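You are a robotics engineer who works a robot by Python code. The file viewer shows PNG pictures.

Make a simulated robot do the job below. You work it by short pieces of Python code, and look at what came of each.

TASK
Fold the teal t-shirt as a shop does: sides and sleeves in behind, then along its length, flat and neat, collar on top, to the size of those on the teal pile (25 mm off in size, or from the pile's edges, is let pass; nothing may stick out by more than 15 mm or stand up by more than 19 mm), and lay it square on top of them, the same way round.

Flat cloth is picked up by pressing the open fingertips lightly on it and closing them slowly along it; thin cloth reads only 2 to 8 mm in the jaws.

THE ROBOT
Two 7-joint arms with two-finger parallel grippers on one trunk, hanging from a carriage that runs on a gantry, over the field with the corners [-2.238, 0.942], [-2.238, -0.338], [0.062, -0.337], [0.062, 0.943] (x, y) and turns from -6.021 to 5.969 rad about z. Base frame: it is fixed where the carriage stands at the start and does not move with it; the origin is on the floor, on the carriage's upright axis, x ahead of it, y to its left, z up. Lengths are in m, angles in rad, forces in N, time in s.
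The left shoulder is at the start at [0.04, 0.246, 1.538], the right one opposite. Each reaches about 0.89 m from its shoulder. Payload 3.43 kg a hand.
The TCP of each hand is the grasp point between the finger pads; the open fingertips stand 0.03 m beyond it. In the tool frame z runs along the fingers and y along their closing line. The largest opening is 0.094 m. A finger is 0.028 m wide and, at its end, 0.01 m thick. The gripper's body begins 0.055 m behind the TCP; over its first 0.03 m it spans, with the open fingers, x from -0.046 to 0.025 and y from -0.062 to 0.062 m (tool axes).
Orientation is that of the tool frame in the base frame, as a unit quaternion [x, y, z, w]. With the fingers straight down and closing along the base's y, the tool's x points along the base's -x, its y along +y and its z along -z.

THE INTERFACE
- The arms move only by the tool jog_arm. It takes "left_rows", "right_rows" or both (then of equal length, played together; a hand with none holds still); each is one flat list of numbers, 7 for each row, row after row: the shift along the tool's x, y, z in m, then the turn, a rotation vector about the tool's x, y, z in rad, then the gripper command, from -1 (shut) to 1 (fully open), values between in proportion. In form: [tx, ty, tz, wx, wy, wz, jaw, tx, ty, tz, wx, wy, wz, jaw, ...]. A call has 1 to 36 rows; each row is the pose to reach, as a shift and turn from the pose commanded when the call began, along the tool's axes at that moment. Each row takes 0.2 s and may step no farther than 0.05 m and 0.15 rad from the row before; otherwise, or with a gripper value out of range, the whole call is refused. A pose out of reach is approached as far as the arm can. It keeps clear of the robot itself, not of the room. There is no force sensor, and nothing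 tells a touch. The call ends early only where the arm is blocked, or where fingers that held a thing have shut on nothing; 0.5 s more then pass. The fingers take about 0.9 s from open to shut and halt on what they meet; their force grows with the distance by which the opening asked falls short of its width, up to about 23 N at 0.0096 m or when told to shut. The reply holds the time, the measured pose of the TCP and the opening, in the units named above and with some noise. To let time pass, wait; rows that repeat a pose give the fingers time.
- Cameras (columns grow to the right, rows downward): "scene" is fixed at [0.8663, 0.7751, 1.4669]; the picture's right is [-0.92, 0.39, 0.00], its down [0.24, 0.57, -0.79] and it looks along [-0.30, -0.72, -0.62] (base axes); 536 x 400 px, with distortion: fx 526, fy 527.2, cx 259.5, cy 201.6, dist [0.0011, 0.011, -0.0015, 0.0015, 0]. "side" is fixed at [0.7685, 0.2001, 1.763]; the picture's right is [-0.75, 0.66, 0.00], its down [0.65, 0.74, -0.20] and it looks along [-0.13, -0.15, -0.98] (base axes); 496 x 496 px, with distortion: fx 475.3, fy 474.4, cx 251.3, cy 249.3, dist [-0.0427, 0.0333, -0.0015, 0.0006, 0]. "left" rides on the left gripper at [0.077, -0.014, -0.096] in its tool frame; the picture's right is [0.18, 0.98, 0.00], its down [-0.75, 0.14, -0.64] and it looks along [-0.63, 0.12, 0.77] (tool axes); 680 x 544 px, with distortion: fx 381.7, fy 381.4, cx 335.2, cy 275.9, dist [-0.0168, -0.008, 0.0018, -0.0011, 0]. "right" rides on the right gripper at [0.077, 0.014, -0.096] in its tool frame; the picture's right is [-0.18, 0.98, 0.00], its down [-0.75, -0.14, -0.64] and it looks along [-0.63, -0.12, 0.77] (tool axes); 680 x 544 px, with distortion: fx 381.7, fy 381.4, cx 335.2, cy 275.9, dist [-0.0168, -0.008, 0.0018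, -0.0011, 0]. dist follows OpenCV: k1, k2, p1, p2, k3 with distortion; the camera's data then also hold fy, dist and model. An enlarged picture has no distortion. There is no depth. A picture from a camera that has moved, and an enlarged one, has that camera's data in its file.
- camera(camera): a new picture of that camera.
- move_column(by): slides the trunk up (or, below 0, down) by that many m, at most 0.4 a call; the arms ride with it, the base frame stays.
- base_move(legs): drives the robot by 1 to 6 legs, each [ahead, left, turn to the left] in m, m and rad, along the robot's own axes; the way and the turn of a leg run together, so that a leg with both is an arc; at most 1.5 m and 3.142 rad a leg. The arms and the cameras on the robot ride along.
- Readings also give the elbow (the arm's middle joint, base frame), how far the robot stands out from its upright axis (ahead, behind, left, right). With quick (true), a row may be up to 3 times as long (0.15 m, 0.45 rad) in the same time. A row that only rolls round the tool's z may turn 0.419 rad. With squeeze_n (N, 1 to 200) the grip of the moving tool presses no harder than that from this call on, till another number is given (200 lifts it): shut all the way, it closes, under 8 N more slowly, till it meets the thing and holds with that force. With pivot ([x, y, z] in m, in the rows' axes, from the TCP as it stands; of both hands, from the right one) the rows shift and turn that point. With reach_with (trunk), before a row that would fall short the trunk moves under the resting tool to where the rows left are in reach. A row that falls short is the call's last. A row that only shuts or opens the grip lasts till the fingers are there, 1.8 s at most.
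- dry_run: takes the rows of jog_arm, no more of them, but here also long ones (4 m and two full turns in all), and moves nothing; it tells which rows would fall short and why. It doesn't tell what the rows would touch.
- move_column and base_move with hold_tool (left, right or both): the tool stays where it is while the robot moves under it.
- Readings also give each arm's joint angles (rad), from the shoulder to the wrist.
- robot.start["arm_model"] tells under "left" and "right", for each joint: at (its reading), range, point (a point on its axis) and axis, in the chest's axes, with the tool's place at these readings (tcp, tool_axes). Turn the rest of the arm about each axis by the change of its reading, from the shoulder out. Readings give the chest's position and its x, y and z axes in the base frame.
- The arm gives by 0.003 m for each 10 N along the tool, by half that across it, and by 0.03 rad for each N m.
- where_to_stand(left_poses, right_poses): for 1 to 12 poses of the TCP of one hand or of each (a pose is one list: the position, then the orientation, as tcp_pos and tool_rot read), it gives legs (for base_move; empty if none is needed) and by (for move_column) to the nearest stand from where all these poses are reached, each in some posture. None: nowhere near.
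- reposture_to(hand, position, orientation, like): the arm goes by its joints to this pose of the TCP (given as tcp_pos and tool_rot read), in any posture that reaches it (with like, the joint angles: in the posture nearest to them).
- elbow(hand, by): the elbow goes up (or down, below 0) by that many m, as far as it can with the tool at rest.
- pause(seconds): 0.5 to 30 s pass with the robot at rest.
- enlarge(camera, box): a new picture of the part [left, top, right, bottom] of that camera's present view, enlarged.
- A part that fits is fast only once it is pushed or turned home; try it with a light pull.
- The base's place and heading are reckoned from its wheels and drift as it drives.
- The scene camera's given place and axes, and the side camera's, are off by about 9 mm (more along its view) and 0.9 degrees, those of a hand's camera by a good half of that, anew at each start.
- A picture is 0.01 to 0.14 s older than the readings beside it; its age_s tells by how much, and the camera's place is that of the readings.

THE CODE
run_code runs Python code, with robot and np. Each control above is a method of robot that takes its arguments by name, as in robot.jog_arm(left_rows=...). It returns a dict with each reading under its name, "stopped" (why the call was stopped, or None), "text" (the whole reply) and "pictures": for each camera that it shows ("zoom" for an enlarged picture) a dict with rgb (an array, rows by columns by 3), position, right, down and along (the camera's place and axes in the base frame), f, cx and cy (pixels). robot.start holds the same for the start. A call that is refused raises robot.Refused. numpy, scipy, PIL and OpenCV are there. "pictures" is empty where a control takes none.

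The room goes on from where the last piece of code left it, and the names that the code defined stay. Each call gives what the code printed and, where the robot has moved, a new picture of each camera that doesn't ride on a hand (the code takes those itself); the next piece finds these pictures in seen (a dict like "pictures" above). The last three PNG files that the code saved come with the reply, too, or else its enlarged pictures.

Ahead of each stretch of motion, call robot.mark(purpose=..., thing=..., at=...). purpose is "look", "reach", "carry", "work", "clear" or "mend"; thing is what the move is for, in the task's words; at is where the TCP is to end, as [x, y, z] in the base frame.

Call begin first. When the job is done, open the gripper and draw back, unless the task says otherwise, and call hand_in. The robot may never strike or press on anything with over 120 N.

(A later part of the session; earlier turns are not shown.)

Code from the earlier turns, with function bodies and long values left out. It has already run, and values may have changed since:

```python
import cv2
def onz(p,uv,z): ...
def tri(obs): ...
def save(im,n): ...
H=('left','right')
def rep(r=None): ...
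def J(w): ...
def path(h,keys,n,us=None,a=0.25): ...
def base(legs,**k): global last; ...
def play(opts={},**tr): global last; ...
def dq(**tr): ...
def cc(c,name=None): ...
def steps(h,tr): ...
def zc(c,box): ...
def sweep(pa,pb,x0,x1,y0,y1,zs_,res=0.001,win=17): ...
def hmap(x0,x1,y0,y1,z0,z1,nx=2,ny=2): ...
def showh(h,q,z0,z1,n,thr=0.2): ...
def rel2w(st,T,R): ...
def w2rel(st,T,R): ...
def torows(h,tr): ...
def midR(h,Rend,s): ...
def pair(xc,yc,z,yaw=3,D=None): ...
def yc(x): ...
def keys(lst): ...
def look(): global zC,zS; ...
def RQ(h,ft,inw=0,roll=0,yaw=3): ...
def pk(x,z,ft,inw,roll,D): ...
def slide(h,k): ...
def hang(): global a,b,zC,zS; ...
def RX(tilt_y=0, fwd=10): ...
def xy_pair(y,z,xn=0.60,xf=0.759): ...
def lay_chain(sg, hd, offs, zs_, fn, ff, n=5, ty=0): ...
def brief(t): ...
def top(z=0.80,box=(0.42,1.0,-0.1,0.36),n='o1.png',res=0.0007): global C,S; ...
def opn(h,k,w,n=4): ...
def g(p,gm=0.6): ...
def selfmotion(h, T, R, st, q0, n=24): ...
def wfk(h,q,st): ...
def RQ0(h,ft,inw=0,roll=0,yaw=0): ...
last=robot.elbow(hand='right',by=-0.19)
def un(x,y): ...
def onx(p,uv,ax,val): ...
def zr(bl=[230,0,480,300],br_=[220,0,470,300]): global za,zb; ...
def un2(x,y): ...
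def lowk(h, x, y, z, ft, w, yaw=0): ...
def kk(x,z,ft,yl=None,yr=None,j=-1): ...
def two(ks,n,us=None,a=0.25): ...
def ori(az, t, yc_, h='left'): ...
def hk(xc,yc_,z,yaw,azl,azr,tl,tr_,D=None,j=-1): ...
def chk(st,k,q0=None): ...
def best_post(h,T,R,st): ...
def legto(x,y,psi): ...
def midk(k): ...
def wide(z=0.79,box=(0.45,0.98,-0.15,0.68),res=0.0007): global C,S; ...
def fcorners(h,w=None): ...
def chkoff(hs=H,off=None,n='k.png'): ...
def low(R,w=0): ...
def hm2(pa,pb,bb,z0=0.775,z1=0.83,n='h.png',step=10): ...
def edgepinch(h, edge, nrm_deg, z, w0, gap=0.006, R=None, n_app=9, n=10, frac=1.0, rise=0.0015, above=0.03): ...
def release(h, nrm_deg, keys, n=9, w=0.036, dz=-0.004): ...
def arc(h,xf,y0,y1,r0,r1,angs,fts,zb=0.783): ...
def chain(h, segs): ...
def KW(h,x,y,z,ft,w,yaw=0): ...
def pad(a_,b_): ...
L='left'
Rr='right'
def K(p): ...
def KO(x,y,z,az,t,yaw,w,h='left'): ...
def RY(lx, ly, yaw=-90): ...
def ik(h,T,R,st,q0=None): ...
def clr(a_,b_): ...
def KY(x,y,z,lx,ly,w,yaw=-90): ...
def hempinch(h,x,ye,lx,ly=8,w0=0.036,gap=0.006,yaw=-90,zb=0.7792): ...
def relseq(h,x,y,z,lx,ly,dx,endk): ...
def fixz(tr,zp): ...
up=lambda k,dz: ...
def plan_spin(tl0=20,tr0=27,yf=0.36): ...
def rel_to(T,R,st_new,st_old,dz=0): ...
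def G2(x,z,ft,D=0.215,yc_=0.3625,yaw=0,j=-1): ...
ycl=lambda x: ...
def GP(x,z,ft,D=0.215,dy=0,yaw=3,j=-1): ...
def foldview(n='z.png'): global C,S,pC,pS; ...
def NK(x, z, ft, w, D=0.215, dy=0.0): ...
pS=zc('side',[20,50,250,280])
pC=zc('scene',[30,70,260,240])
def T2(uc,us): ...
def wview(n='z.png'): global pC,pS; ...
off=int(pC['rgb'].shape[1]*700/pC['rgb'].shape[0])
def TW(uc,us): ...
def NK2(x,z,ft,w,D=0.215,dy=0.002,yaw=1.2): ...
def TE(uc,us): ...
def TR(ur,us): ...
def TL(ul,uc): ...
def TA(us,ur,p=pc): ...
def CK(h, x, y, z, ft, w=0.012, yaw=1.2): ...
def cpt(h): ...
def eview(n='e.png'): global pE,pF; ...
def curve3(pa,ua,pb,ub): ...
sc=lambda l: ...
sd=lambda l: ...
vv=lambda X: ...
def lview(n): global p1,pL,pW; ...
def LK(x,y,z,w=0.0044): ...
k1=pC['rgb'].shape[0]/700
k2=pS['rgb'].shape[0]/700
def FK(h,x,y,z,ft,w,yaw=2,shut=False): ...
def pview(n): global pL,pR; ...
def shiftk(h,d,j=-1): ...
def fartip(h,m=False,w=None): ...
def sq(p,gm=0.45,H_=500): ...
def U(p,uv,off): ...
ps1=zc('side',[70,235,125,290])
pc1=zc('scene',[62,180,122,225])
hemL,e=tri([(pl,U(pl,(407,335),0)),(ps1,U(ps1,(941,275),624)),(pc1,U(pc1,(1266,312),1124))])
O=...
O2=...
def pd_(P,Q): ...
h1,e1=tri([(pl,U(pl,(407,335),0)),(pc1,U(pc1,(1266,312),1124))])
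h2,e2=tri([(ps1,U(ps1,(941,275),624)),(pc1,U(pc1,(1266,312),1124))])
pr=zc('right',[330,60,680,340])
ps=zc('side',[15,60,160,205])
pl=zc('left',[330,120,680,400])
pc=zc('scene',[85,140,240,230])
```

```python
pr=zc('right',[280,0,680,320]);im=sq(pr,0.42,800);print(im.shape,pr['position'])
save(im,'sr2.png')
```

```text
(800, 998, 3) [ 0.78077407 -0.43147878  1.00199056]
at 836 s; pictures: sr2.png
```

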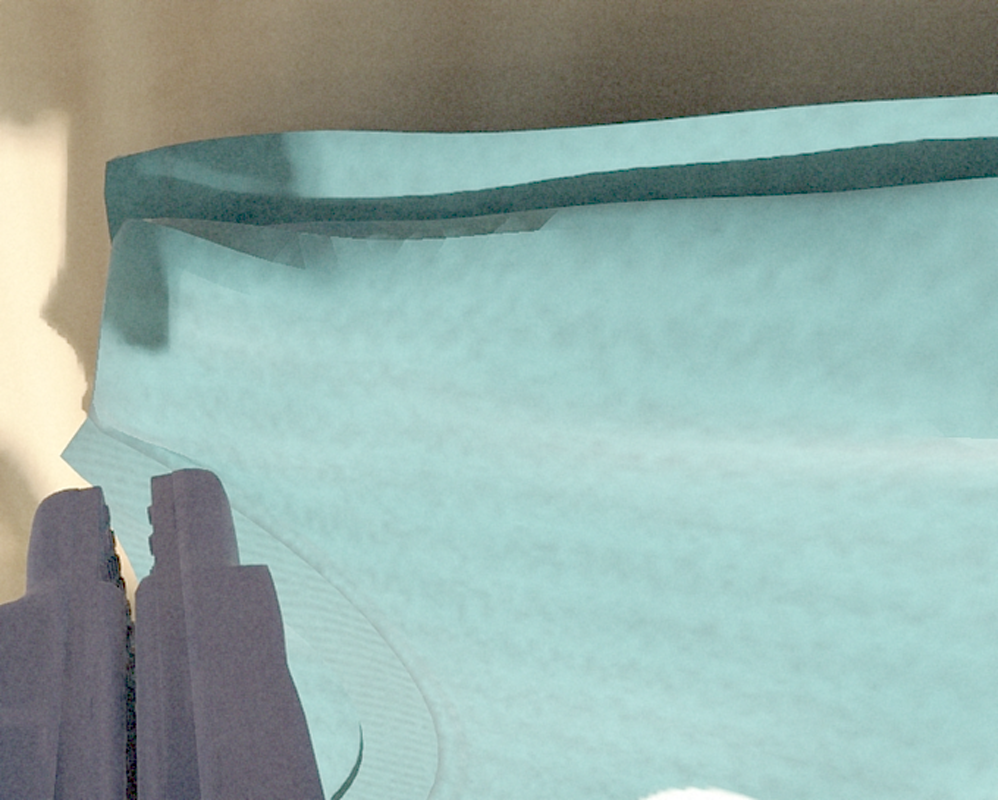

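```python
kk=pr['rgb'].shape[0]/800
bo=np.array([(108,162),(200,142),(300,131),(450,132),(600,125),(750,110),(900,98),(995,94)])*kk
to=np.array([(125,222),(200,220),(300,222),(450,220),(600,203),(750,195),(900,186),(995,177)])*kk
Bq=onz(pr,bo,0.819);Tq=onz(pr,to,0.832)
print(np.c_[Bq[:,:2],vv(Bq),Tq[:,:2],vv(Tq),Tq[:,1]-Bq[:,1]].round(4))
so=(np.array([(1095,435),(1180,368),(1260,310),(1340,257),(1385,225),(1450,160),(1500,120),(1540,97),(1580,62)])-[936,0])*496/750
for z in (0.82,0.835): q_=onz(ps,so,z);print(z,np.c_[q_[:,:2],vv(q_)].round(4).tolist())
```

```text
[[ 0.8921 -0.3918 -0.154   0.8822 -0.384  -0.1456  0.0078]
 [ 0.8708 -0.3947 -0.1556  0.8656 -0.3843 -0.145   0.0103]
 [ 0.8503 -0.3957 -0.1554  0.8457 -0.3839 -0.1434  0.0118]
 [ 0.8233 -0.3944 -0.1526  0.8191 -0.3841 -0.1421  0.0103]
 [ 0.7998 -0.3944 -0.1512  0.7965 -0.3864 -0.1431  0.008 ]
 [ 0.7795 -0.3955 -0.1511  0.7768 -0.3873 -0.1428  0.0082]
 [ 0.7616 -0.396  -0.1506  0.7595 -0.3881 -0.1426  0.0079]
 [ 0.7511 -0.3959 -0.1499  0.7497 -0.389  -0.1429  0.0069]]
0.82 [[0.8293, -0.4029, -0.1615], [0.7848, -0.4041, -0.16], [0.7438, -0.4033, -0.1569], [0.7038, -0.4007, -0.1519], [0.6806, -0.4, -0.1499], [0.6414, -0.4059, -0.1536], [0.6139, -0.4068, -0.1529], [0.5943, -0.4042, -0.1491], [0.5711, -0.4061, -0.1496]]
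0.835 [[0.8283, -0.3934, -0.1519], [0.7845, -0.3945, -0.1504], [0.7442, -0.3937, -0.1473], [0.7048, -0.3912, -0.1425], [0.6819, -0.3905, -0.1405], [0.6434, -0.3963, -0.1441], [0.6163, -0.3972, -0.1434], [0.597, -0.3947, -0.1397], [0.5743, -0.3965, -0.1402]]
at 836 s; pictures: none, as the robot has not moved
```

```python
tr={L:path(L,[KW(L,0.82,-0.11,0.95,36,0.05,0),KW(L,0.745,-0.10,0.985,40,0.094,-1)],9),
    Rr:path(Rr,[KW(Rr,0.81,-0.36,0.955,34,0.05,0),KW(Rr,0.745,-0.37,0.985,40,0.094,-1)],9)}
t=dq(**tr);print(brief(t),[steps(h,tr[h]) for h in H])
if 'every row' in t:
    robot.mark(purpose='clear',thing='folded teal t-shirt on the pile',at=[0.44,0.0,1.01])
    play(**tr);rep()
    base([legto(-0.23,-0.08,-0.017)]);rep()
wview('z25.png')
h,q=hmap(0.55,0.93,-0.41,-0.09,0.812,0.87,3,2);showh(h,q,0.815,0.865,'h25.png')
print('   y:',' '.join('%4.0f'%(-90-j) for j in range(25,h.shape[1]-10,15)))
hh=np.where(q>0.25,h,np.nan)
for i in range(15,h.shape[0]-5,15):
    print('%.3f'%(0.93-i*0.001),' '.join('%4.0f'%(1000*(np.nanmedian(hh[i-4:i+5,j-4:j+5]))-800) for j in range(25,h.shape[1]-10,15)))
pW=zc('side',[10,60,240,290]);save(cv2.resize(g(pW,0.55),(1000,1000),interpolation=cv2.INTER_CUBIC),'w25.png')
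```

```text
every row is in reach [(np.float64(0.023), 0.022), (np.float64(0.0204), 0.03)]
t 838.1 stopped None base [0.0576, -0.19, -0.017] chest [0.055, -0.1897, 1.1043] out [0.74, 0.09, 0.31, 0.31]
  left tip [ 0.7447 -0.0994  0.9841] err [-0.3  0.5 -1. ] rot err [ 0.004 -0.002  0.002] w 0.094 q [0.841, -0.059, -0.307, 1.616, -0.079, -1.77, 1.958] el [0.37, 0.022, 0.902]
  right tip [ 0.7453 -0.3698  0.9836] err [ 0.5  0.3 -1.3] rot err [-0.003  0.006 -0.   ] w 0.094 q [0.831, -0.117, 0.014, 1.621, -0.576, -1.792, -1.004] el [0.361, -0.402, 0.901]
base None
t 840.8 stopped None base [-0.2366, -0.0798, -0.015] chest [-0.2338, -0.0799, 1.1043] out [0.74, 0.09, 0.31, 0.31]
  left tip [0.4562 0.0109 0.9847] err [0. 0. 0.] rot err [0. 0. 0.] w 0.094 q [0.845, -0.059, -0.307, 1.613, -0.079, -1.77, 1.958] el [0.081, 0.132, 0.902]
  right tip [ 0.4569 -0.259   0.9843] err [0. 0. 0.] rot err [0. 0. 0.] w 0.094 q [0.831, -0.115, 0.012, 1.623, -0.576, -1.791, -1.002] el [0.072, -0.292, 0.9]
   y: -115 -130 -145 -160 -175 -190 -205 -220 -235 -250 -265 -280 -295 -310 -325 -340 -355 -370 -385
0.915   22   14   43   44   38   34   21   12   65   59   57  nan  nan   38   63   54   40   23   17
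0.900   25   19   28   28   37   35   27   20   31   60   23   23   21   38   65   58   24   30   26
0.885   63   29   28   36   36   33   51   38   23   22   22   22   23   30   30   33   33   22   23
0.870   26   33   32   32   30   30   24   23   21   21   21   22   23   31   32   33   34   36   24
0.855   14   32   31   31   30   28   25   22   21   21   21   21   29   31   32   32   34   37   35
0.840   14   33   33   32   30   28   27   25   23   21   22   26   28   31   32   32   36   39   49
0.825   15   64   34   33   32   21   27   26   24   24   25   27   30   31   32   32   34   39   49
0.810   27   56   44   33   32   21   21   26   25   25   27   28   30   31   31   32   53   40   49
0.795   27   27   36   34   33   22   21   28   27   27   27   29   31   32   32   32   20   41   48
0.780   12   69   48   36   35   34   24   32   30   65   64   29   31   32   32   32   20   42   33
0.765   12   42   49   38   37   35   34   33   33   32   29   29   32   32   32   32   35   43   33
0.750   13   42   41   39   37   35   34   33   33   31   30   30   31   32   32   32   35   20   49
0.735   15   43   41   40   39   44   43   33   33   33   33   33   33   33   33   34   35   22   50
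0.720   15   44   42   42   42   31   43   33   33   33   34   35   35   34   33   35   59   44   14
0.705   16   43   42   44   45   44   44   35   33   33   33   34   36   36   34   34   35   44   14
0.690   17   51   41   42   45   45   43   42   35   33   33   35   37   37   35   35   56   42   27
0.675   18   51   67   40   43   45   46   45   34   61   39   39   40   40   39   39   40   42   15
0.660   17   60   67   39   43   45   45   46   46   45   44   51   41   41   40   40   41   41   16
0.645   17   60   66   39   42   44   34   44   21   43   44   43   41   24   38   38   39   40   18
0.630   17   37   40   39   42   43   33   39   22   40   43   43   43   33   45   35   35   38   14
0.615   15   37   41   41   42   43   40   38   36   36   65   43   44   34   54   35   34   37   13
0.600   14   36   42   42   43   43   17   38   36   34   35   39   44   44   33   36   35   38   14
0.585   35   45   43   43   43   42   40   38   36   35   35   38   43   45   44   37   25   43   16
0.570   40   42   42   41   40   32   31   28   19   17   15   14   40   43   45   46   46   45   43
0.555   61   61   62   59   27   24   25   25   20   16   12   12   38   39   40   53   52   46  nan
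at 841 s; pictures: scene, side, z25.png, h25.png, w25.png
```

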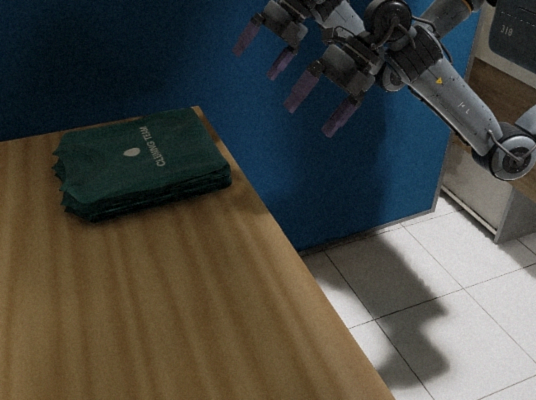

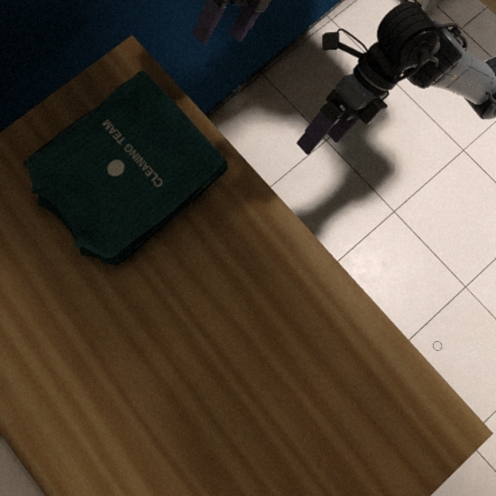

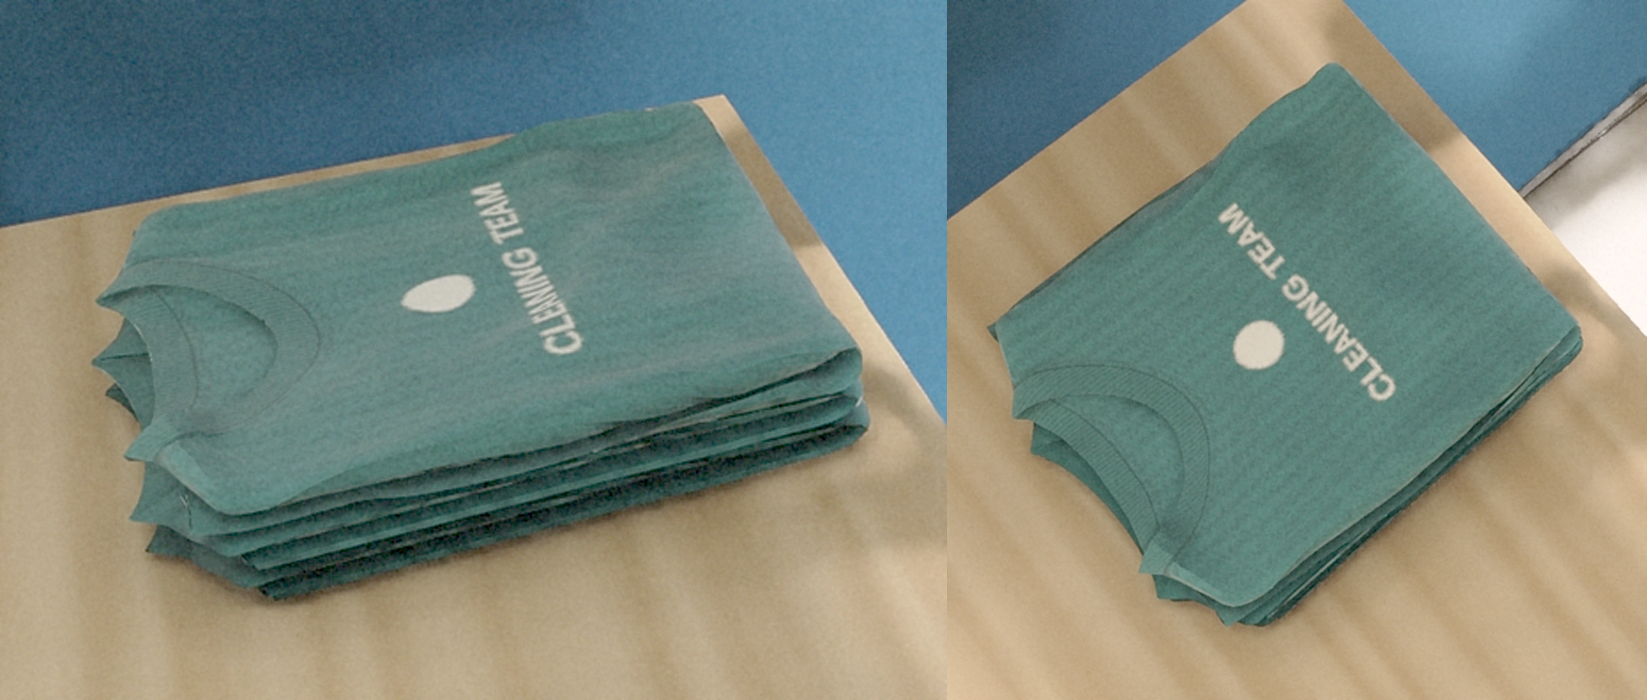

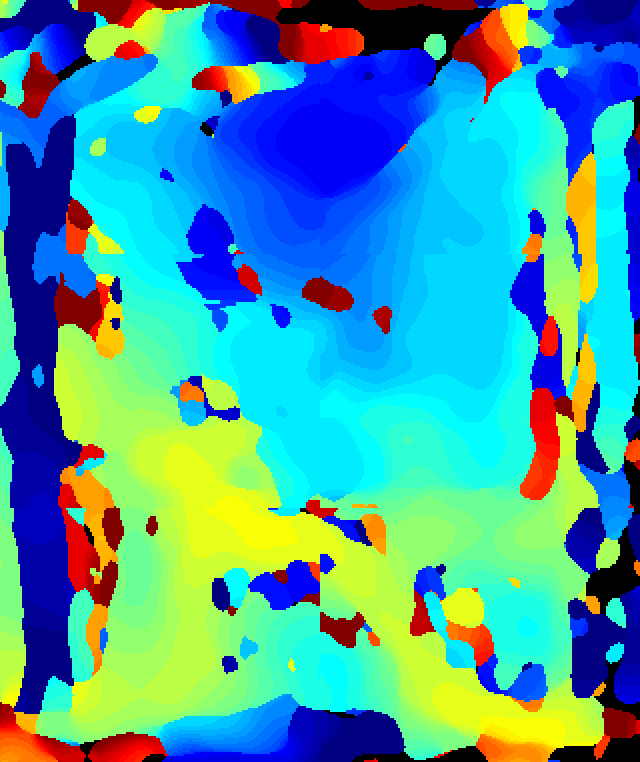

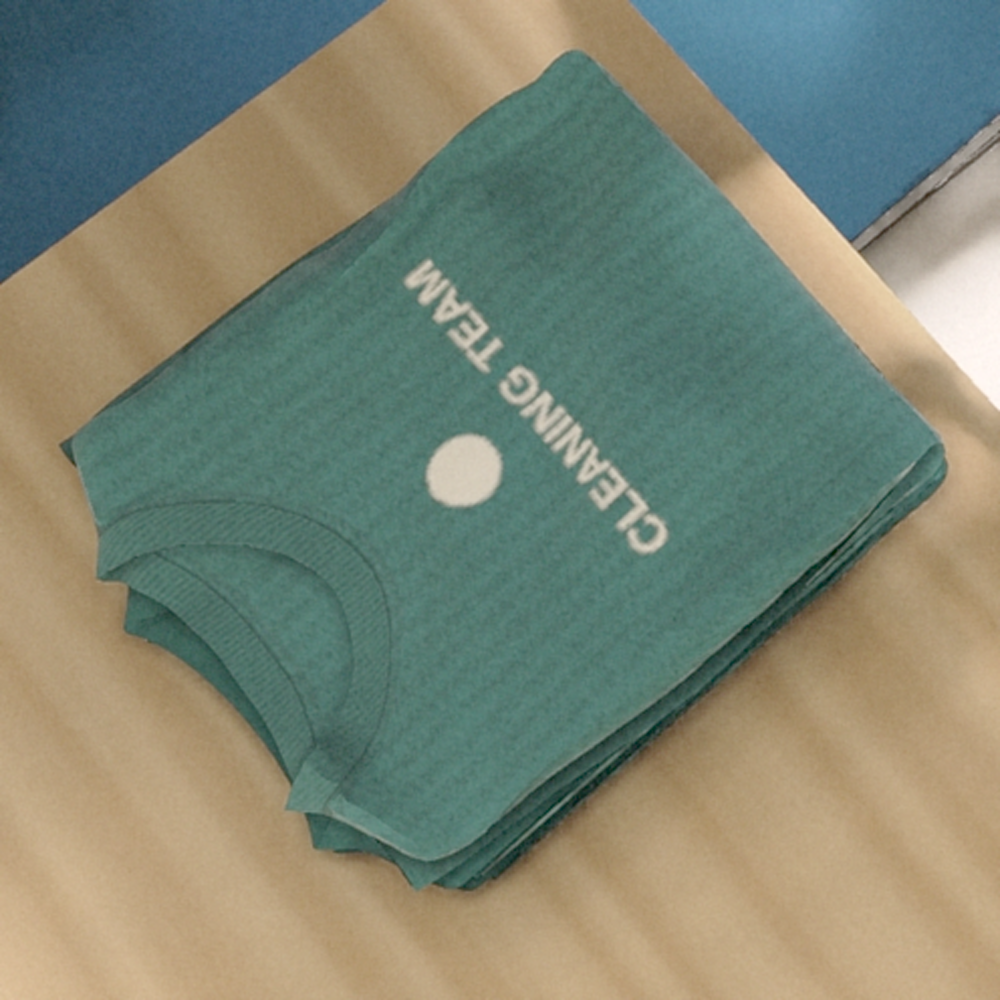

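```python
wview('z26.png')
for nm,uc,us in (('Lcollar',(125,458),(1140,573)),('Rcollar',(95,302),(1013,416)),('Lhem',(190,533),(1228,626)),('Lfold',(860,352),(1579,329)),('Rfold',(692,103),(1333,63)),('p2 Lcollar',(129,518),(1157,598)),('p2 Rcollar',(91,362),(1030,451)),('pileL',(862,392),(1582,345))):
    X,e=TW(uc,us);print(nm,X,e,'v',round(X[1]-ycl(X[0]),4))
Q=curve3(pC,np.array([(200,198),(280,185),(360,168),(440,155),(520,133),(570,116),(620,110),(660,107),(690,102)])*k1,pS,(np.array([(1000,322),(1040,280),(1100,235),(1160,195),(1215,165),(1250,128),(1290,97),(1320,70),(1335,63)])-[off,0])*k2)
print(Q.round(4))
for u in ((200,198),(360,168),(520,133),(570,116),(620,110),(690,102)): print(onx(pC,np.array(u)*k1,1,-0.383).round(4),end=' ')
```

```text
Lcollar [ 0.9131 -0.1803  0.8233] [0. 0.] v 0.0563
Rcollar [ 0.914  -0.3333  0.8205] [0.0001 0.0001] v -0.0968
Lhem [ 0.8905 -0.1108  0.8223] [0.0011 0.0011] v 0.1271
Lfold [ 0.5671 -0.1128  0.8392] [0.0005 0.0005] v 0.1439
Rfold [ 0.5719 -0.3886  0.8435] [0.0006 0.0006] v -0.1322
p2 Lcollar [ 0.9184 -0.1679  0.7977] [0.0003 0.0003] v 0.0684
p2 Rcollar [ 0.9237 -0.3177  0.7948] [0.0004 0.0004] v -0.0817
pileL [ 0.5684 -0.1091  0.8178] [0.0008 0.0008] v 0.1475
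[[ 8.503e-01 -3.914e-01  8.383e-01  2.000e-04]
 [ 8.070e-01 -3.962e-01  8.347e-01  1.000e-04]
 [ 7.627e-01 -3.928e-01  8.381e-01  3.000e-04]
 [ 7.193e-01 -3.875e-01  8.400e-01  3.000e-04]
 [ 6.743e-01 -3.792e-01  8.491e-01  1.000e-04]
 [ 6.442e-01 -3.811e-01  8.530e-01  3.000e-04]
 [ 6.151e-01 -3.834e-01  8.499e-01  0.000e+00]
 [ 5.902e-01 -3.893e-01  8.441e-01  0.000e+00]
 [ 5.730e-01 -3.869e-01  8.452e-01  2.000e-04]]
[ 0.8501 -0.383   0.8428] [ 0.7639 -0.383   0.8433] [ 0.6736 -0.383   0.8471] [ 0.6442 -0.383   0.852 ] [ 0.6152 -0.383   0.8502] [ 0.5738 -0.383   0.8473]
at 841 s; pictures: z26.png
```

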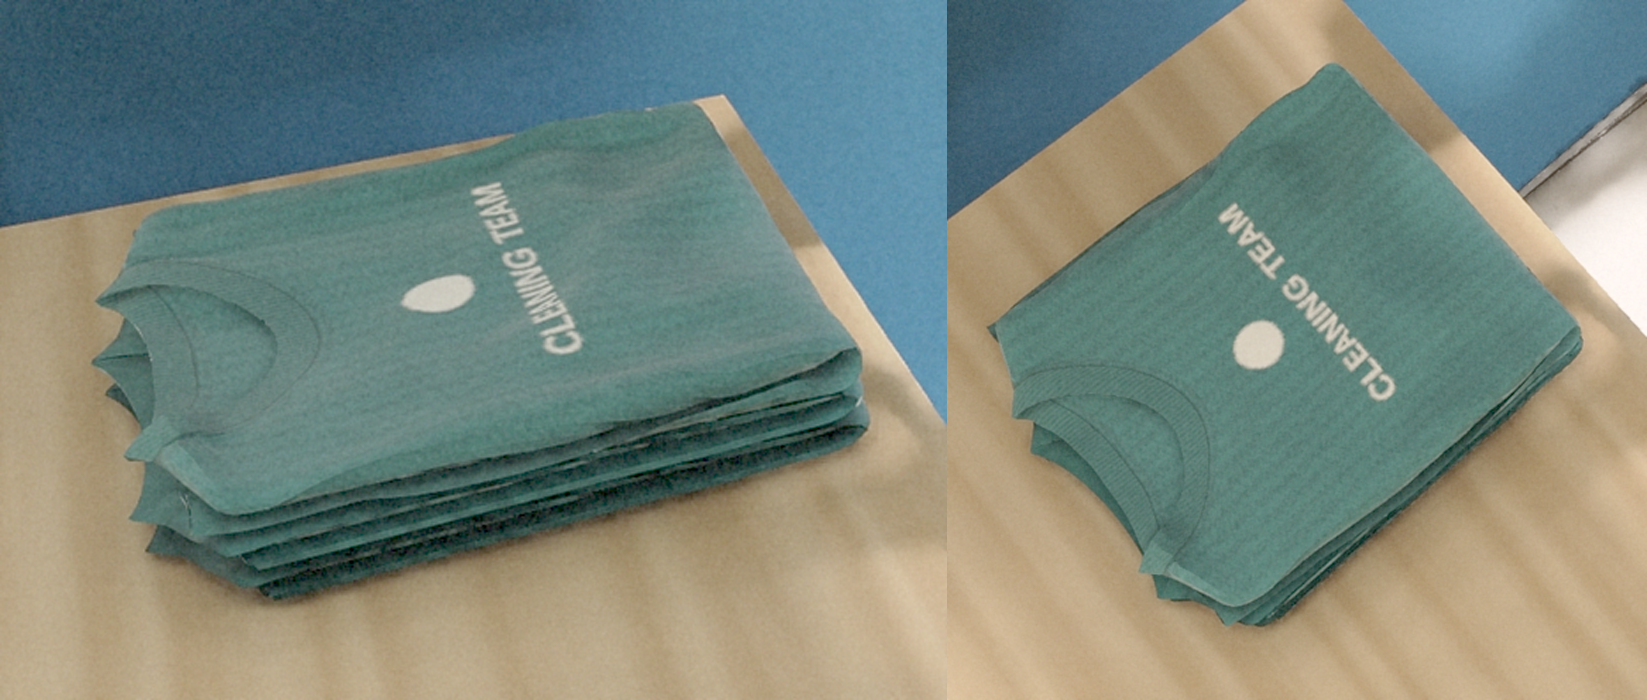

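```python
pc=zc('scene',[125,95,205,155]);ps=zc('side',[80,62,165,147]);pR=cc('right');pL=cc('left')
save(np.hstack([sq(pc,0.5,700),sq(ps,0.45,700)]),'q1.png');print(sq(pc,0.5,700).shape)
save(np.hstack([g(pL,0.5),g(pR,0.5)]),'q2.png')
```

```text
(700, 947, 3)
at 841 s; pictures: q1.png, q2.png
```

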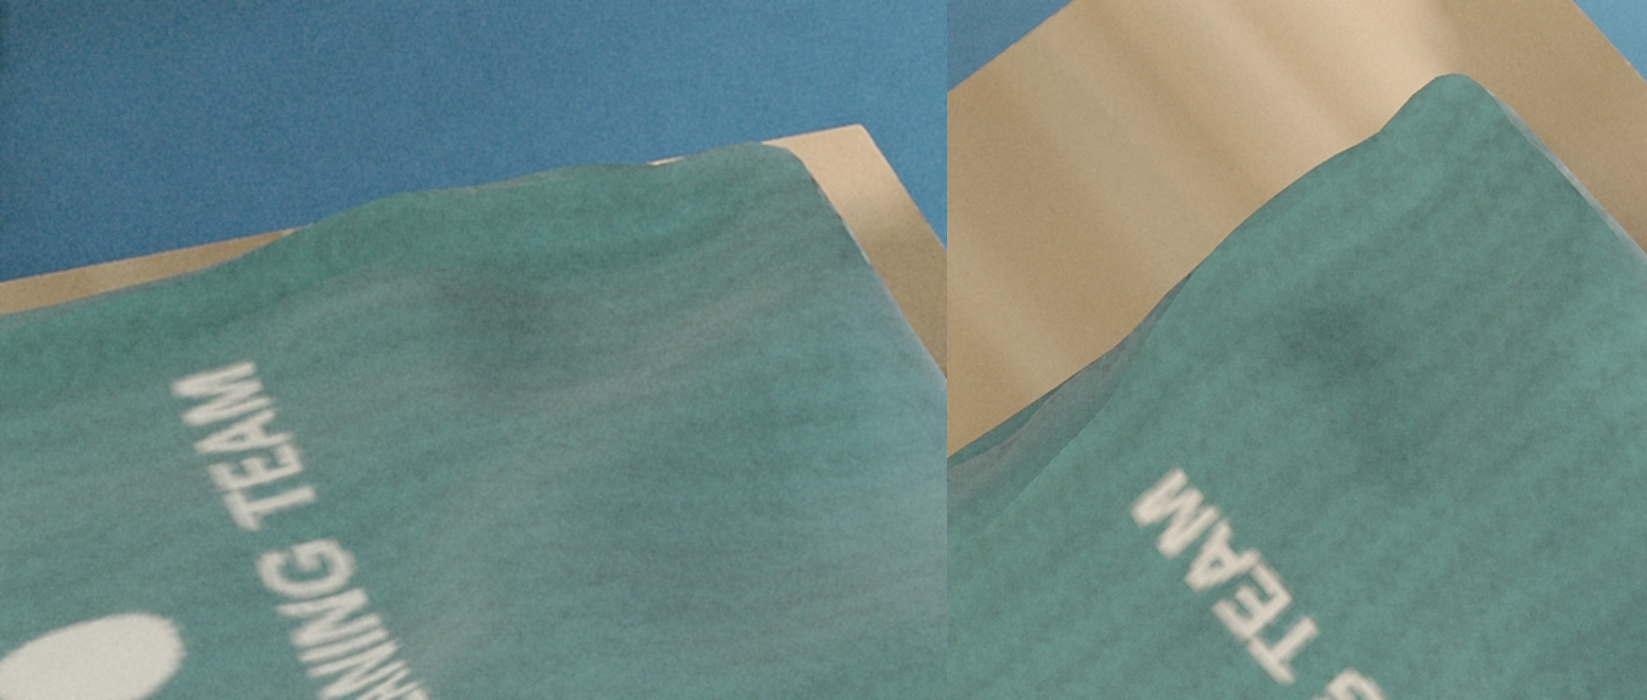

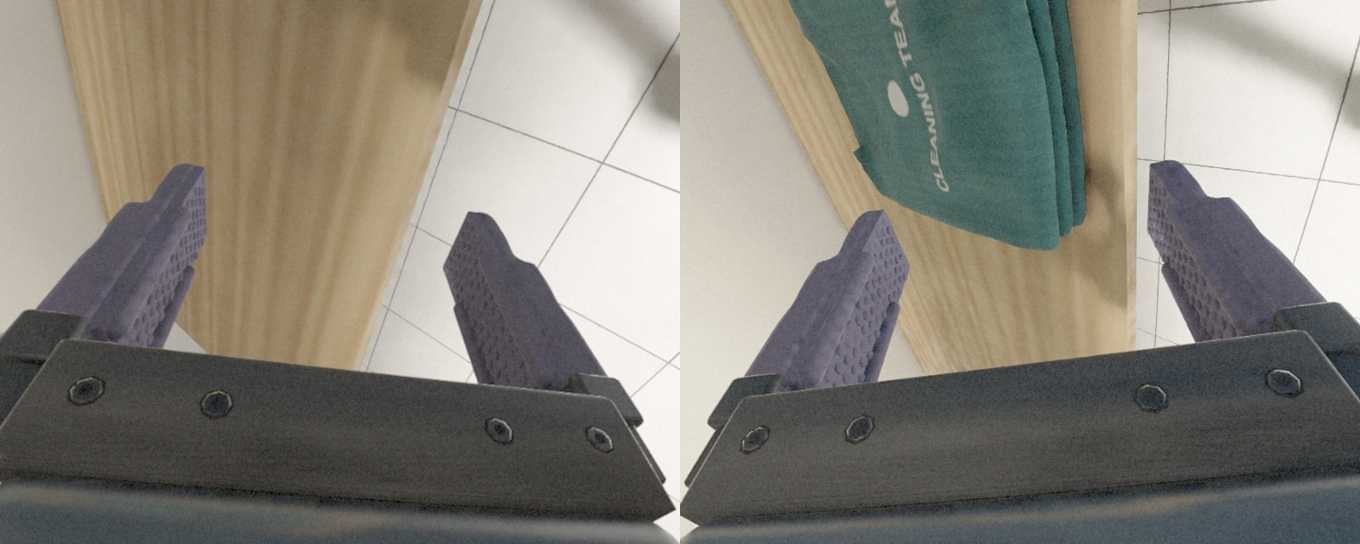

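```python
ka=pc['rgb'].shape[0]/700;kb=ps['rgb'].shape[0]/700
Q=curve3(pc,np.array([(100,292),(200,269),(250,252),(300,229),(350,206),(400,192),(460,187),(520,176),(580,164),(650,164),(700,153),(750,142)])*ka,ps,(np.array([(947,457),(1030,405),(1115,348),(1160,305),(1195,267),(1240,225),(1290,183),(1335,155),(1378,132),(1410,100),(1440,76),(1455,73)])-[947,0])*kb)
print(Q.round(4))
bb=(0.565,0.72,-0.395,-0.325)
h,q=sweep(ps,pc,*bb,np.arange(0.828,0.862,0.0005),win=11);hh=np.where(q>0.2,h,np.nan)
print('   y:',' '.join('%4.0f'%(1000*bb[3]-j) for j in range(5,h.shape[1],5)))
for i in range(5,h.shape[0],10): print('%.3f'%(bb[1]-i*0.001),' '.join('%4.0f'%(1000*np.nanmedian(hh[i-3:i+4,j-2:j+3])-800) for j in range(5,h.shape[1],5)))
```

```text
[[ 7.163e-01 -3.908e-01  8.367e-01  0.000e+00]
 [ 6.957e-01 -3.877e-01  8.395e-01  1.000e-04]
 [ 6.853e-01 -3.855e-01  8.425e-01  0.000e+00]
 [ 6.746e-01 -3.845e-01  8.462e-01  1.000e-04]
 [ 6.635e-01 -3.845e-01  8.494e-01  1.000e-04]
 [ 6.526e-01 -3.859e-01  8.498e-01  0.000e+00]
 [ 6.394e-01 -3.892e-01  8.468e-01  2.000e-04]
 [ 6.260e-01 -3.904e-01  8.461e-01  1.000e-04]
 [ 6.135e-01 -3.886e-01  8.474e-01  1.000e-04]
 [ 5.983e-01 -3.880e-01  8.447e-01  2.000e-04]
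 [ 5.870e-01 -3.899e-01  8.442e-01  1.000e-04]
 [ 5.759e-01 -3.902e-01  8.445e-01  0.000e+00]]
   y: -330 -335 -340 -345 -350 -355 -360 -365 -370 -375 -380 -385 -390
0.715   45   45   34   34   35   54   59   58   44   44   50   37   36
0.705   34   34   34   34   35   35   58   58   44   44   51   37   37
0.695   34   34   35   35   35   55   55   39   43   43   28   28   38
0.685   48   37   37   37   37   56   56   41   41   43   42   42   41
0.675   39   38   38   38   39   39   40   40   42   43   44   44   43
0.665   51   39   51   41   41   41   41   40   29   29   54   54   43
0.655   38   39   39   39   40   40   40   59   58   29   30   43   42
0.645   36   37   38   38   38   39   38   60   44   44   43   53   42
0.635   36   36   36   36   36   36   36   60   40   44   44   51   28
0.625   35   35   35   35   35   35   34   34   38   38   43   52   43
0.615   56   44   35   34   34   34   34   35   37   42   42   48   28
0.605   57   56   35   35   34   34   34   35   37   37   41   46   46
0.595   58   37   36   37   49   52   37   37   38   39   38   52   38
0.585   53   43   36   51   51   43   28   41   43   43   42   31   30
0.575   52   51   51   52   53   52   52   45   44   45   44   33   33
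0.565   47   47   47   48   48   48   48   47   47   46   44   43   36
at 841 s; pictures: none, as the robot has not moved
```

```python
robot.mark(purpose='reach',thing='crest on the right edge of the folded teal t-shirt',at=[0.636,-0.376,0.90])
base([legto(-0.068,-0.11,-0.015)]);rep()
ks=[KW(Rr,0.634,-0.36,0.905,14,0.045,2),KW(Rr,0.637,-0.375,0.862,3,0.03,2),KW(Rr,0.637,-0.377,0.838,2,0.03,2),KW(Rr,0.637,-0.381,0.830,2,0.03,2)]
tr1=path(Rr,ks,14,[0.4,0.68,0.86,1])
tr={Rr:chain(Rr,[tr1,[tr1[-1]]*2,([KW(Rr,0.637,-0.382,0.85,2,0.03,2),KW(Rr,0.625,-0.378,0.885,5,0.03,2)],5)])}
t=dq(**tr);print(brief(t),steps(Rr,tr[Rr]))
if 'every row' in t and not last['stopped']:
    robot.mark(purpose='work',thing='crest on the right edge of the folded teal t-shirt, pressed flat',at=[0.636,-0.381,0.86])
    play(**tr);rep()
pc=zc('scene',[125,95,205,155]);ps=zc('side',[80,62,165,147]);pR=cc('right')
save(np.hstack([sq(pc,0.5,700),sq(ps,0.45,700)]),'q3.png');save(g(pR,0.45),'q4.png')
```

```text
base None
t 842.8 stopped None base [-0.0628, -0.1102, -0.017] chest [-0.065, -0.11, 1.1043] out [0.74, 0.09, 0.31, 0.31]
  left tip [ 0.6249 -0.0192  0.9839] err [0. 0. 0.] rot err [0. 0. 0.] w 0.094 q [0.845, -0.059, -0.307, 1.613, -0.079, -1.77, 1.958] el [0.251, 0.102, 0.902]
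  right tip [ 0.6255 -0.2891  0.9837] err [0. 0. 0.] rot err [0. 0. 0.] w 0.094 q [0.831, -0.115, 0.012, 1.623, -0.576, -1.792, -1.002] el [0.242, -0.322, 0.9]
every row is in reach (np.float64(0.0243), 0.103)
t 847.4 stopped None base [-0.0626, -0.1103, -0.017] chest [-0.0644, -0.11, 1.1036] out [0.74, 0.09, 0.31, 0.36]
  left tip [ 0.6255 -0.0191  0.9845] err [0.6 0.1 0.5] rot err [ 0.001 -0.001  0.   ] w 0.094 q [0.846, -0.061, -0.305, 1.613, -0.079, -1.772, 1.958] el [0.251, 0.101, 0.902]
  right tip [ 0.6256 -0.3781  0.885 ] err [ 0.7 -0.2  0. ] rot err [0.003 0.004 0.003] w 0.0306 q [1.047, -0.033, 0.199, 1.025, -0.426, -2.012, -1.323] el [0.281, -0.356, 0.961]
at 847 s; pictures: scene, side, q3.png, q4.png
```

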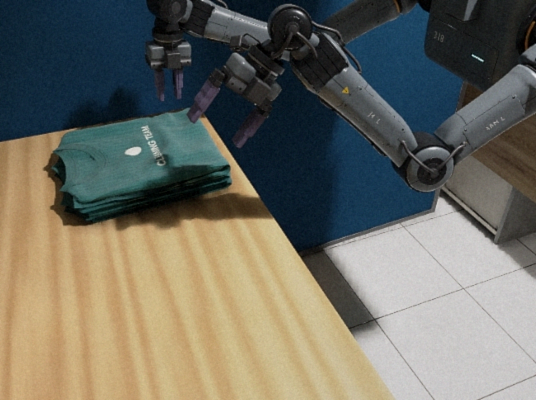

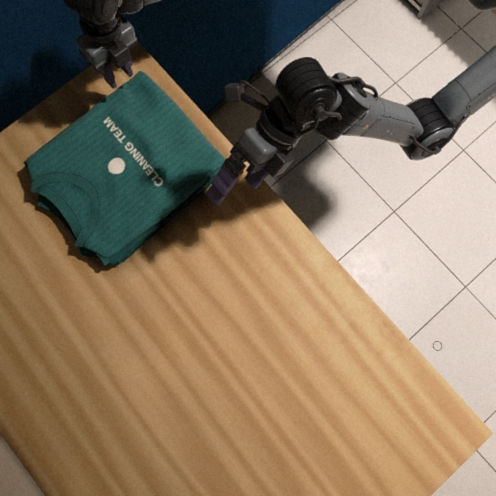

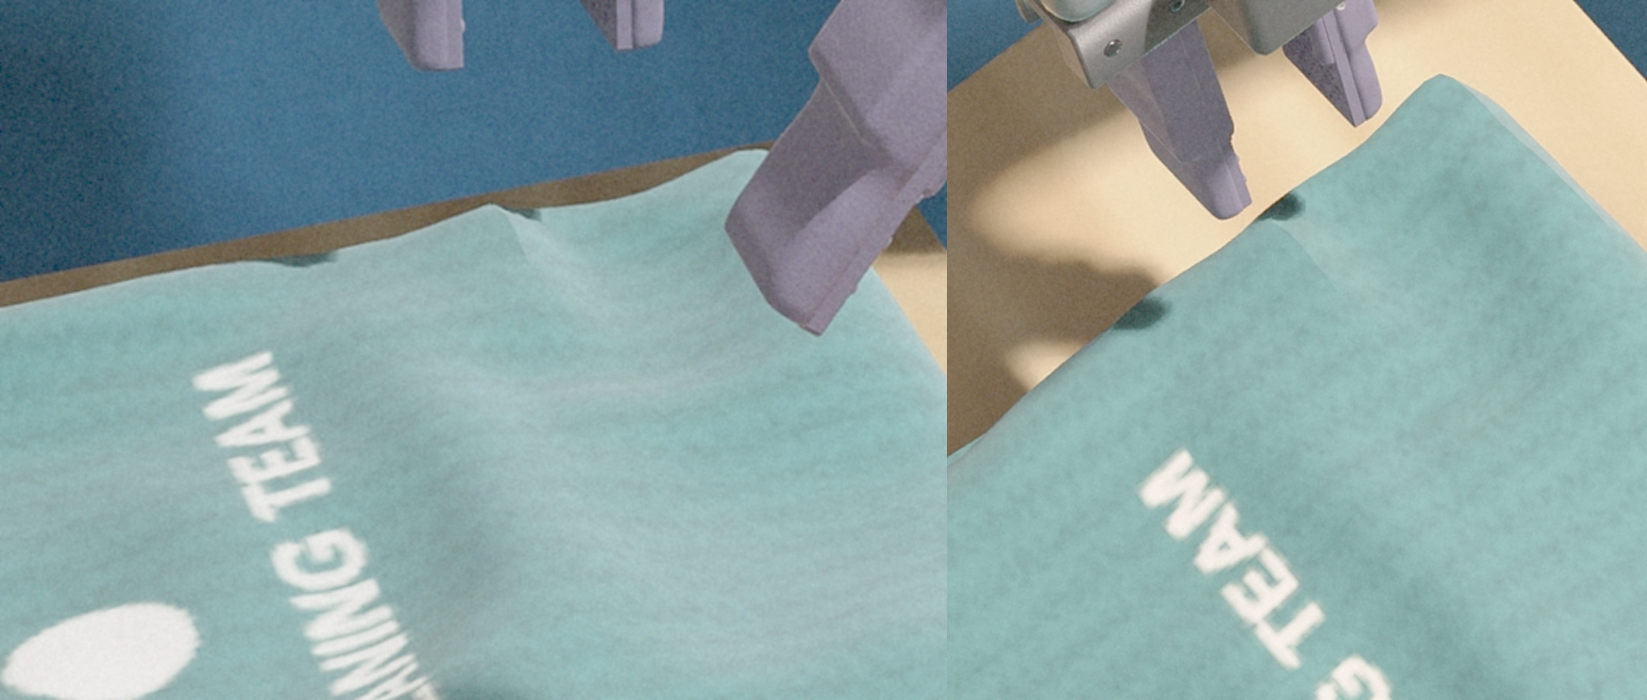

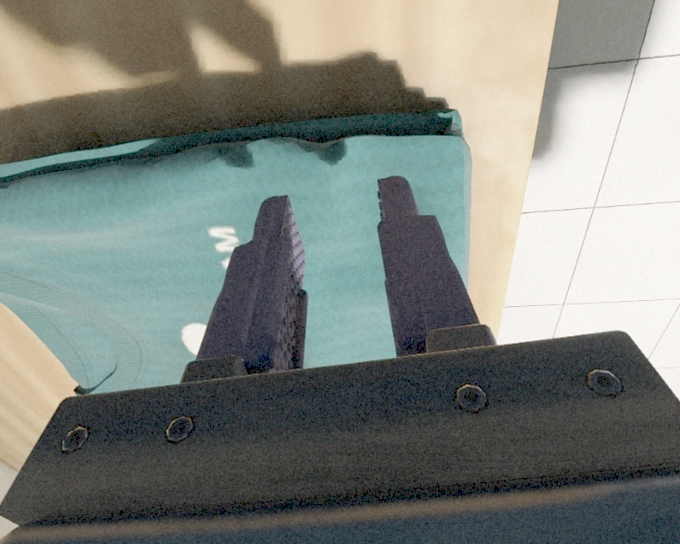

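```python
Q=curve3(pc,np.array([(100,285),(200,267),(270,261),(340,250),(400,237),(450,220),(492,206),(540,208),(600,201),(660,186),(720,160),(750,150)])*ka,ps,(np.array([(947,457),(990,428),(1050,378),(1110,330),(1160,290),(1210,258),(1255,222),(1295,190),(1350,155),(1400,108),(1440,75),(1455,78)])-[947,0])*kb)
print(Q.round(4))
C=cc('scene');S=cc('side')
h,q=hmap(0.55,0.93,-0.41,-0.09,0.815,0.865,3,2);showh(h,q,0.815,0.865,'h27.png')
print('   y:',' '.join('%4.0f'%(-90-j) for j in range(40,h.shape[1]-20,15)))
hh=np.where(q>0.25,h,np.nan)
for i in range(180,h.shape[0]-5,10):
    print('%.3f'%(0.93-i*0.001),' '.join('%4.0f'%(1000*(np.nanmedian(hh[i-4:i+5,j-4:j+5]))-800) for j in range(40,h.shape[1]-20,15)))
ps1=zc('side',[70,235,125,290]);pc1=zc('scene',[62,180,122,225])
save(np.hstack([np.zeros((500,624,3),np.uint8),sq(ps1),sq(pc1)]),'cl3.png');wview('z27.png')
```

```text
[[ 7.162e-01 -3.918e-01  8.378e-01  2.000e-04]
 [ 6.947e-01 -3.934e-01  8.369e-01  1.000e-04]
 [ 6.799e-01 -3.956e-01  8.342e-01  1.000e-04]
 [ 6.648e-01 -3.963e-01  8.334e-01  0.000e+00]
 [ 6.523e-01 -3.943e-01  8.350e-01  1.000e-04]
 [ 6.416e-01 -3.929e-01  8.375e-01  1.000e-04]
 [ 6.325e-01 -3.920e-01  8.395e-01  1.000e-04]
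 [ 6.217e-01 -3.947e-01  8.356e-01  1.000e-04]
 [ 6.089e-01 -3.939e-01  8.351e-01  1.000e-04]
 [ 5.954e-01 -3.945e-01  8.357e-01  0.000e+00]
 [ 5.823e-01 -3.928e-01  8.402e-01  2.000e-04]
 [ 5.757e-01 -3.923e-01  8.415e-01  2.000e-04]]
   y: -130 -145 -160 -175 -190 -205 -220 -235 -250 -265 -280 -295 -310 -325 -340 -355 -370 -385
0.750   43   41   39   55   35   33   33   33   33   31   30   31   32   32   32   36   20   45
0.740   43   42   40   55   44   33   33   33   32   32   31   32   32   32   32   35   21   46
0.730   44   43   42   30   44   34   33   33   33   34   33   34   33   32   32   35   40   46
0.720   44   43   43   42   20   34   33   33   34   34   35   35   34   33   33   35   39   46
0.710   44   42   44   45   45   45   43   33   33   33   35   36   35   33   33   34   38   58
0.700   44   42   44   46   45   45   42   34   33   33   34   36   35   34   33   34   37   38
0.690   44   41   44   46   46   44   46   35   33   33   35   36   36   34   34   35   37   37
0.680   42   41   41   44   46   47   47   44   34   39   38   40   40   39   40   29   37   37
0.670   39   40   40   41   45   47   47   47   46   53   42   43   42   41   40   39   38   36
0.660   40   39   39   42   44   46   47   46   46   44   44   43   42   41   41   40   39   21
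0.650   41   39   39   42   44   44   45   45   23   23   43   42   33   22   40   40   39   20
0.640   43   40   39   42   43   33   22   21   61   39   41   40   30   22   39   40   40   20
0.630   44   40   39   42   43   32   22   21   60   37   38   39   44   21   37   41   41   43
0.620   45   40   40   42   42   32   38   36   35   35   37   38   53   44   34   43   33   33
0.610   46   41   41   42   43   65   55   35   34   34   36   38   26   35   34   33   33   45
0.600   47   42   42   43   43   17   55   35   34   34   36   40   27   15   34   33   34   22
0.590   45   43   42   43   43   41   39   36   35   34   37   41   27   16   18   61   50  nan
0.580   44   43   42   42   20   20   38   37   35   35   37   41   26   15   17   61   52  nan
0.570   44   34   32   22   21   20   19   18   18   35   36   25   29   29   37  nan  nan  nan
0.560   65   65   62   61   21   19   18   17   17   15   24   24   29   29   35   41  nan  nan
at 847 s; pictures: h27.png, cl3.png, z27.png
```

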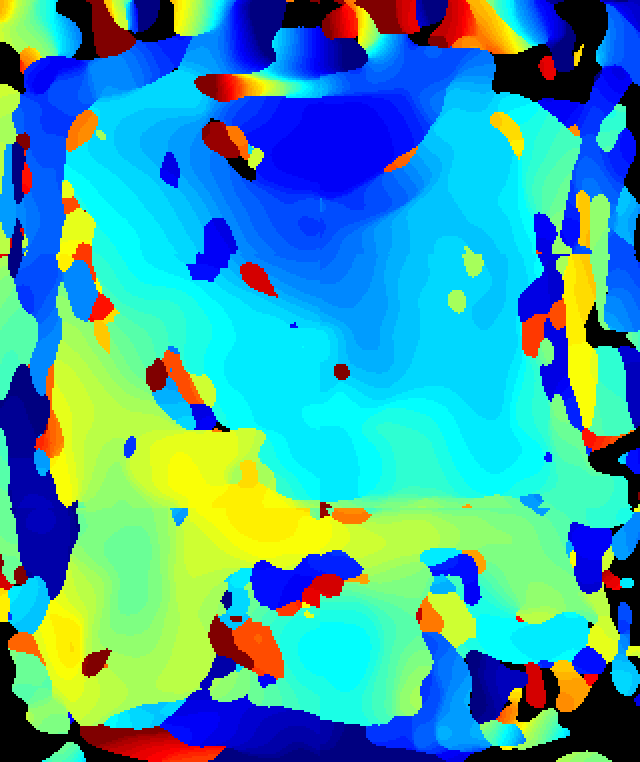

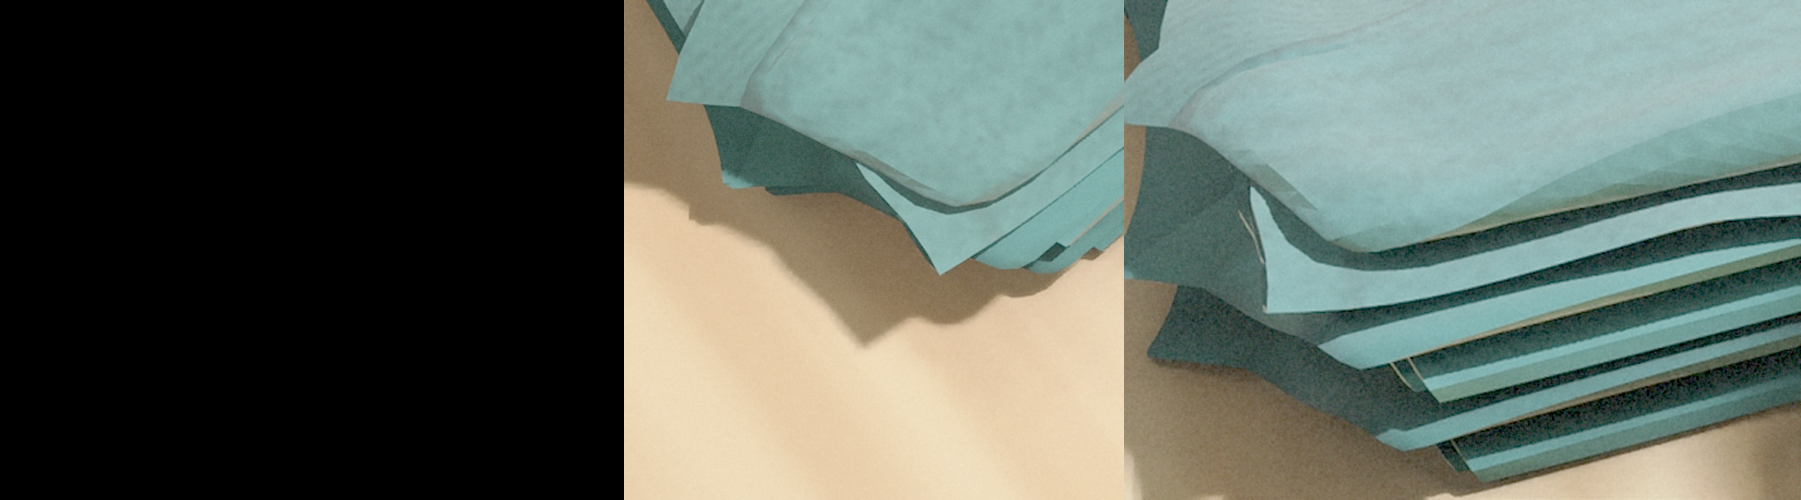

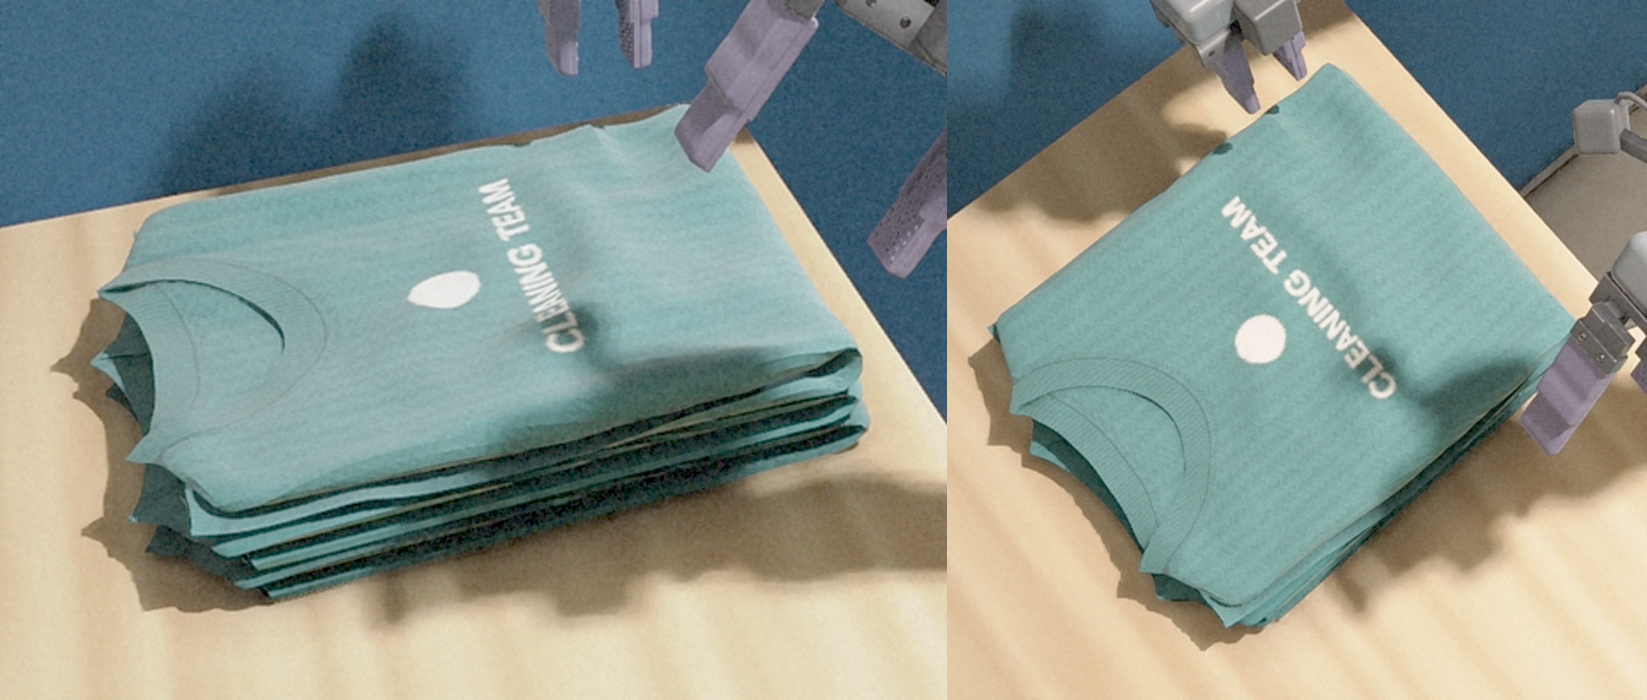

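```python
O2=curve3(pc1,[U(pc1,u,1124) for u in ((1235,168),(1280,201),(1320,234),(1345,247),(1375,251),(1420,246),(1480,231))],ps1,[U(ps1,u,624) for u in ((790,127),(860,163),(900,184),(935,200),(962,206),(1000,198),(1050,170))]).round(4);print(O2)
h2,e2=tri([(ps1,U(ps1,(941,275),624)),(pc1,U(pc1,(1266,312),1124))]);print(h2.round(4),pd_(h2[:2],O2[:,:2]))
ps1b=zc('side',[90,245,120,275]);pc1b=zc('scene',[70,192,105,218])
save(np.hstack([sq(ps1b,0.5,700),sq(pc1b,0.5,700)]),'cl4.png')
```

```text
[[ 8.910e-01 -1.476e-01  8.277e-01  0.000e+00]
 [ 8.847e-01 -1.320e-01  8.294e-01  0.000e+00]
 [ 8.793e-01 -1.213e-01  8.281e-01  0.000e+00]
 [ 8.758e-01 -1.178e-01  8.267e-01  0.000e+00]
 [ 8.710e-01 -1.153e-01  8.262e-01  1.000e-04]
 [ 8.634e-01 -1.132e-01  8.266e-01  1.000e-04]
 [ 8.549e-01 -1.111e-01  8.289e-01  2.000e-03]]
[ 0.8909 -0.1107  0.8217] 0.01570179039120546
at 847 s; pictures: cl4.png
```

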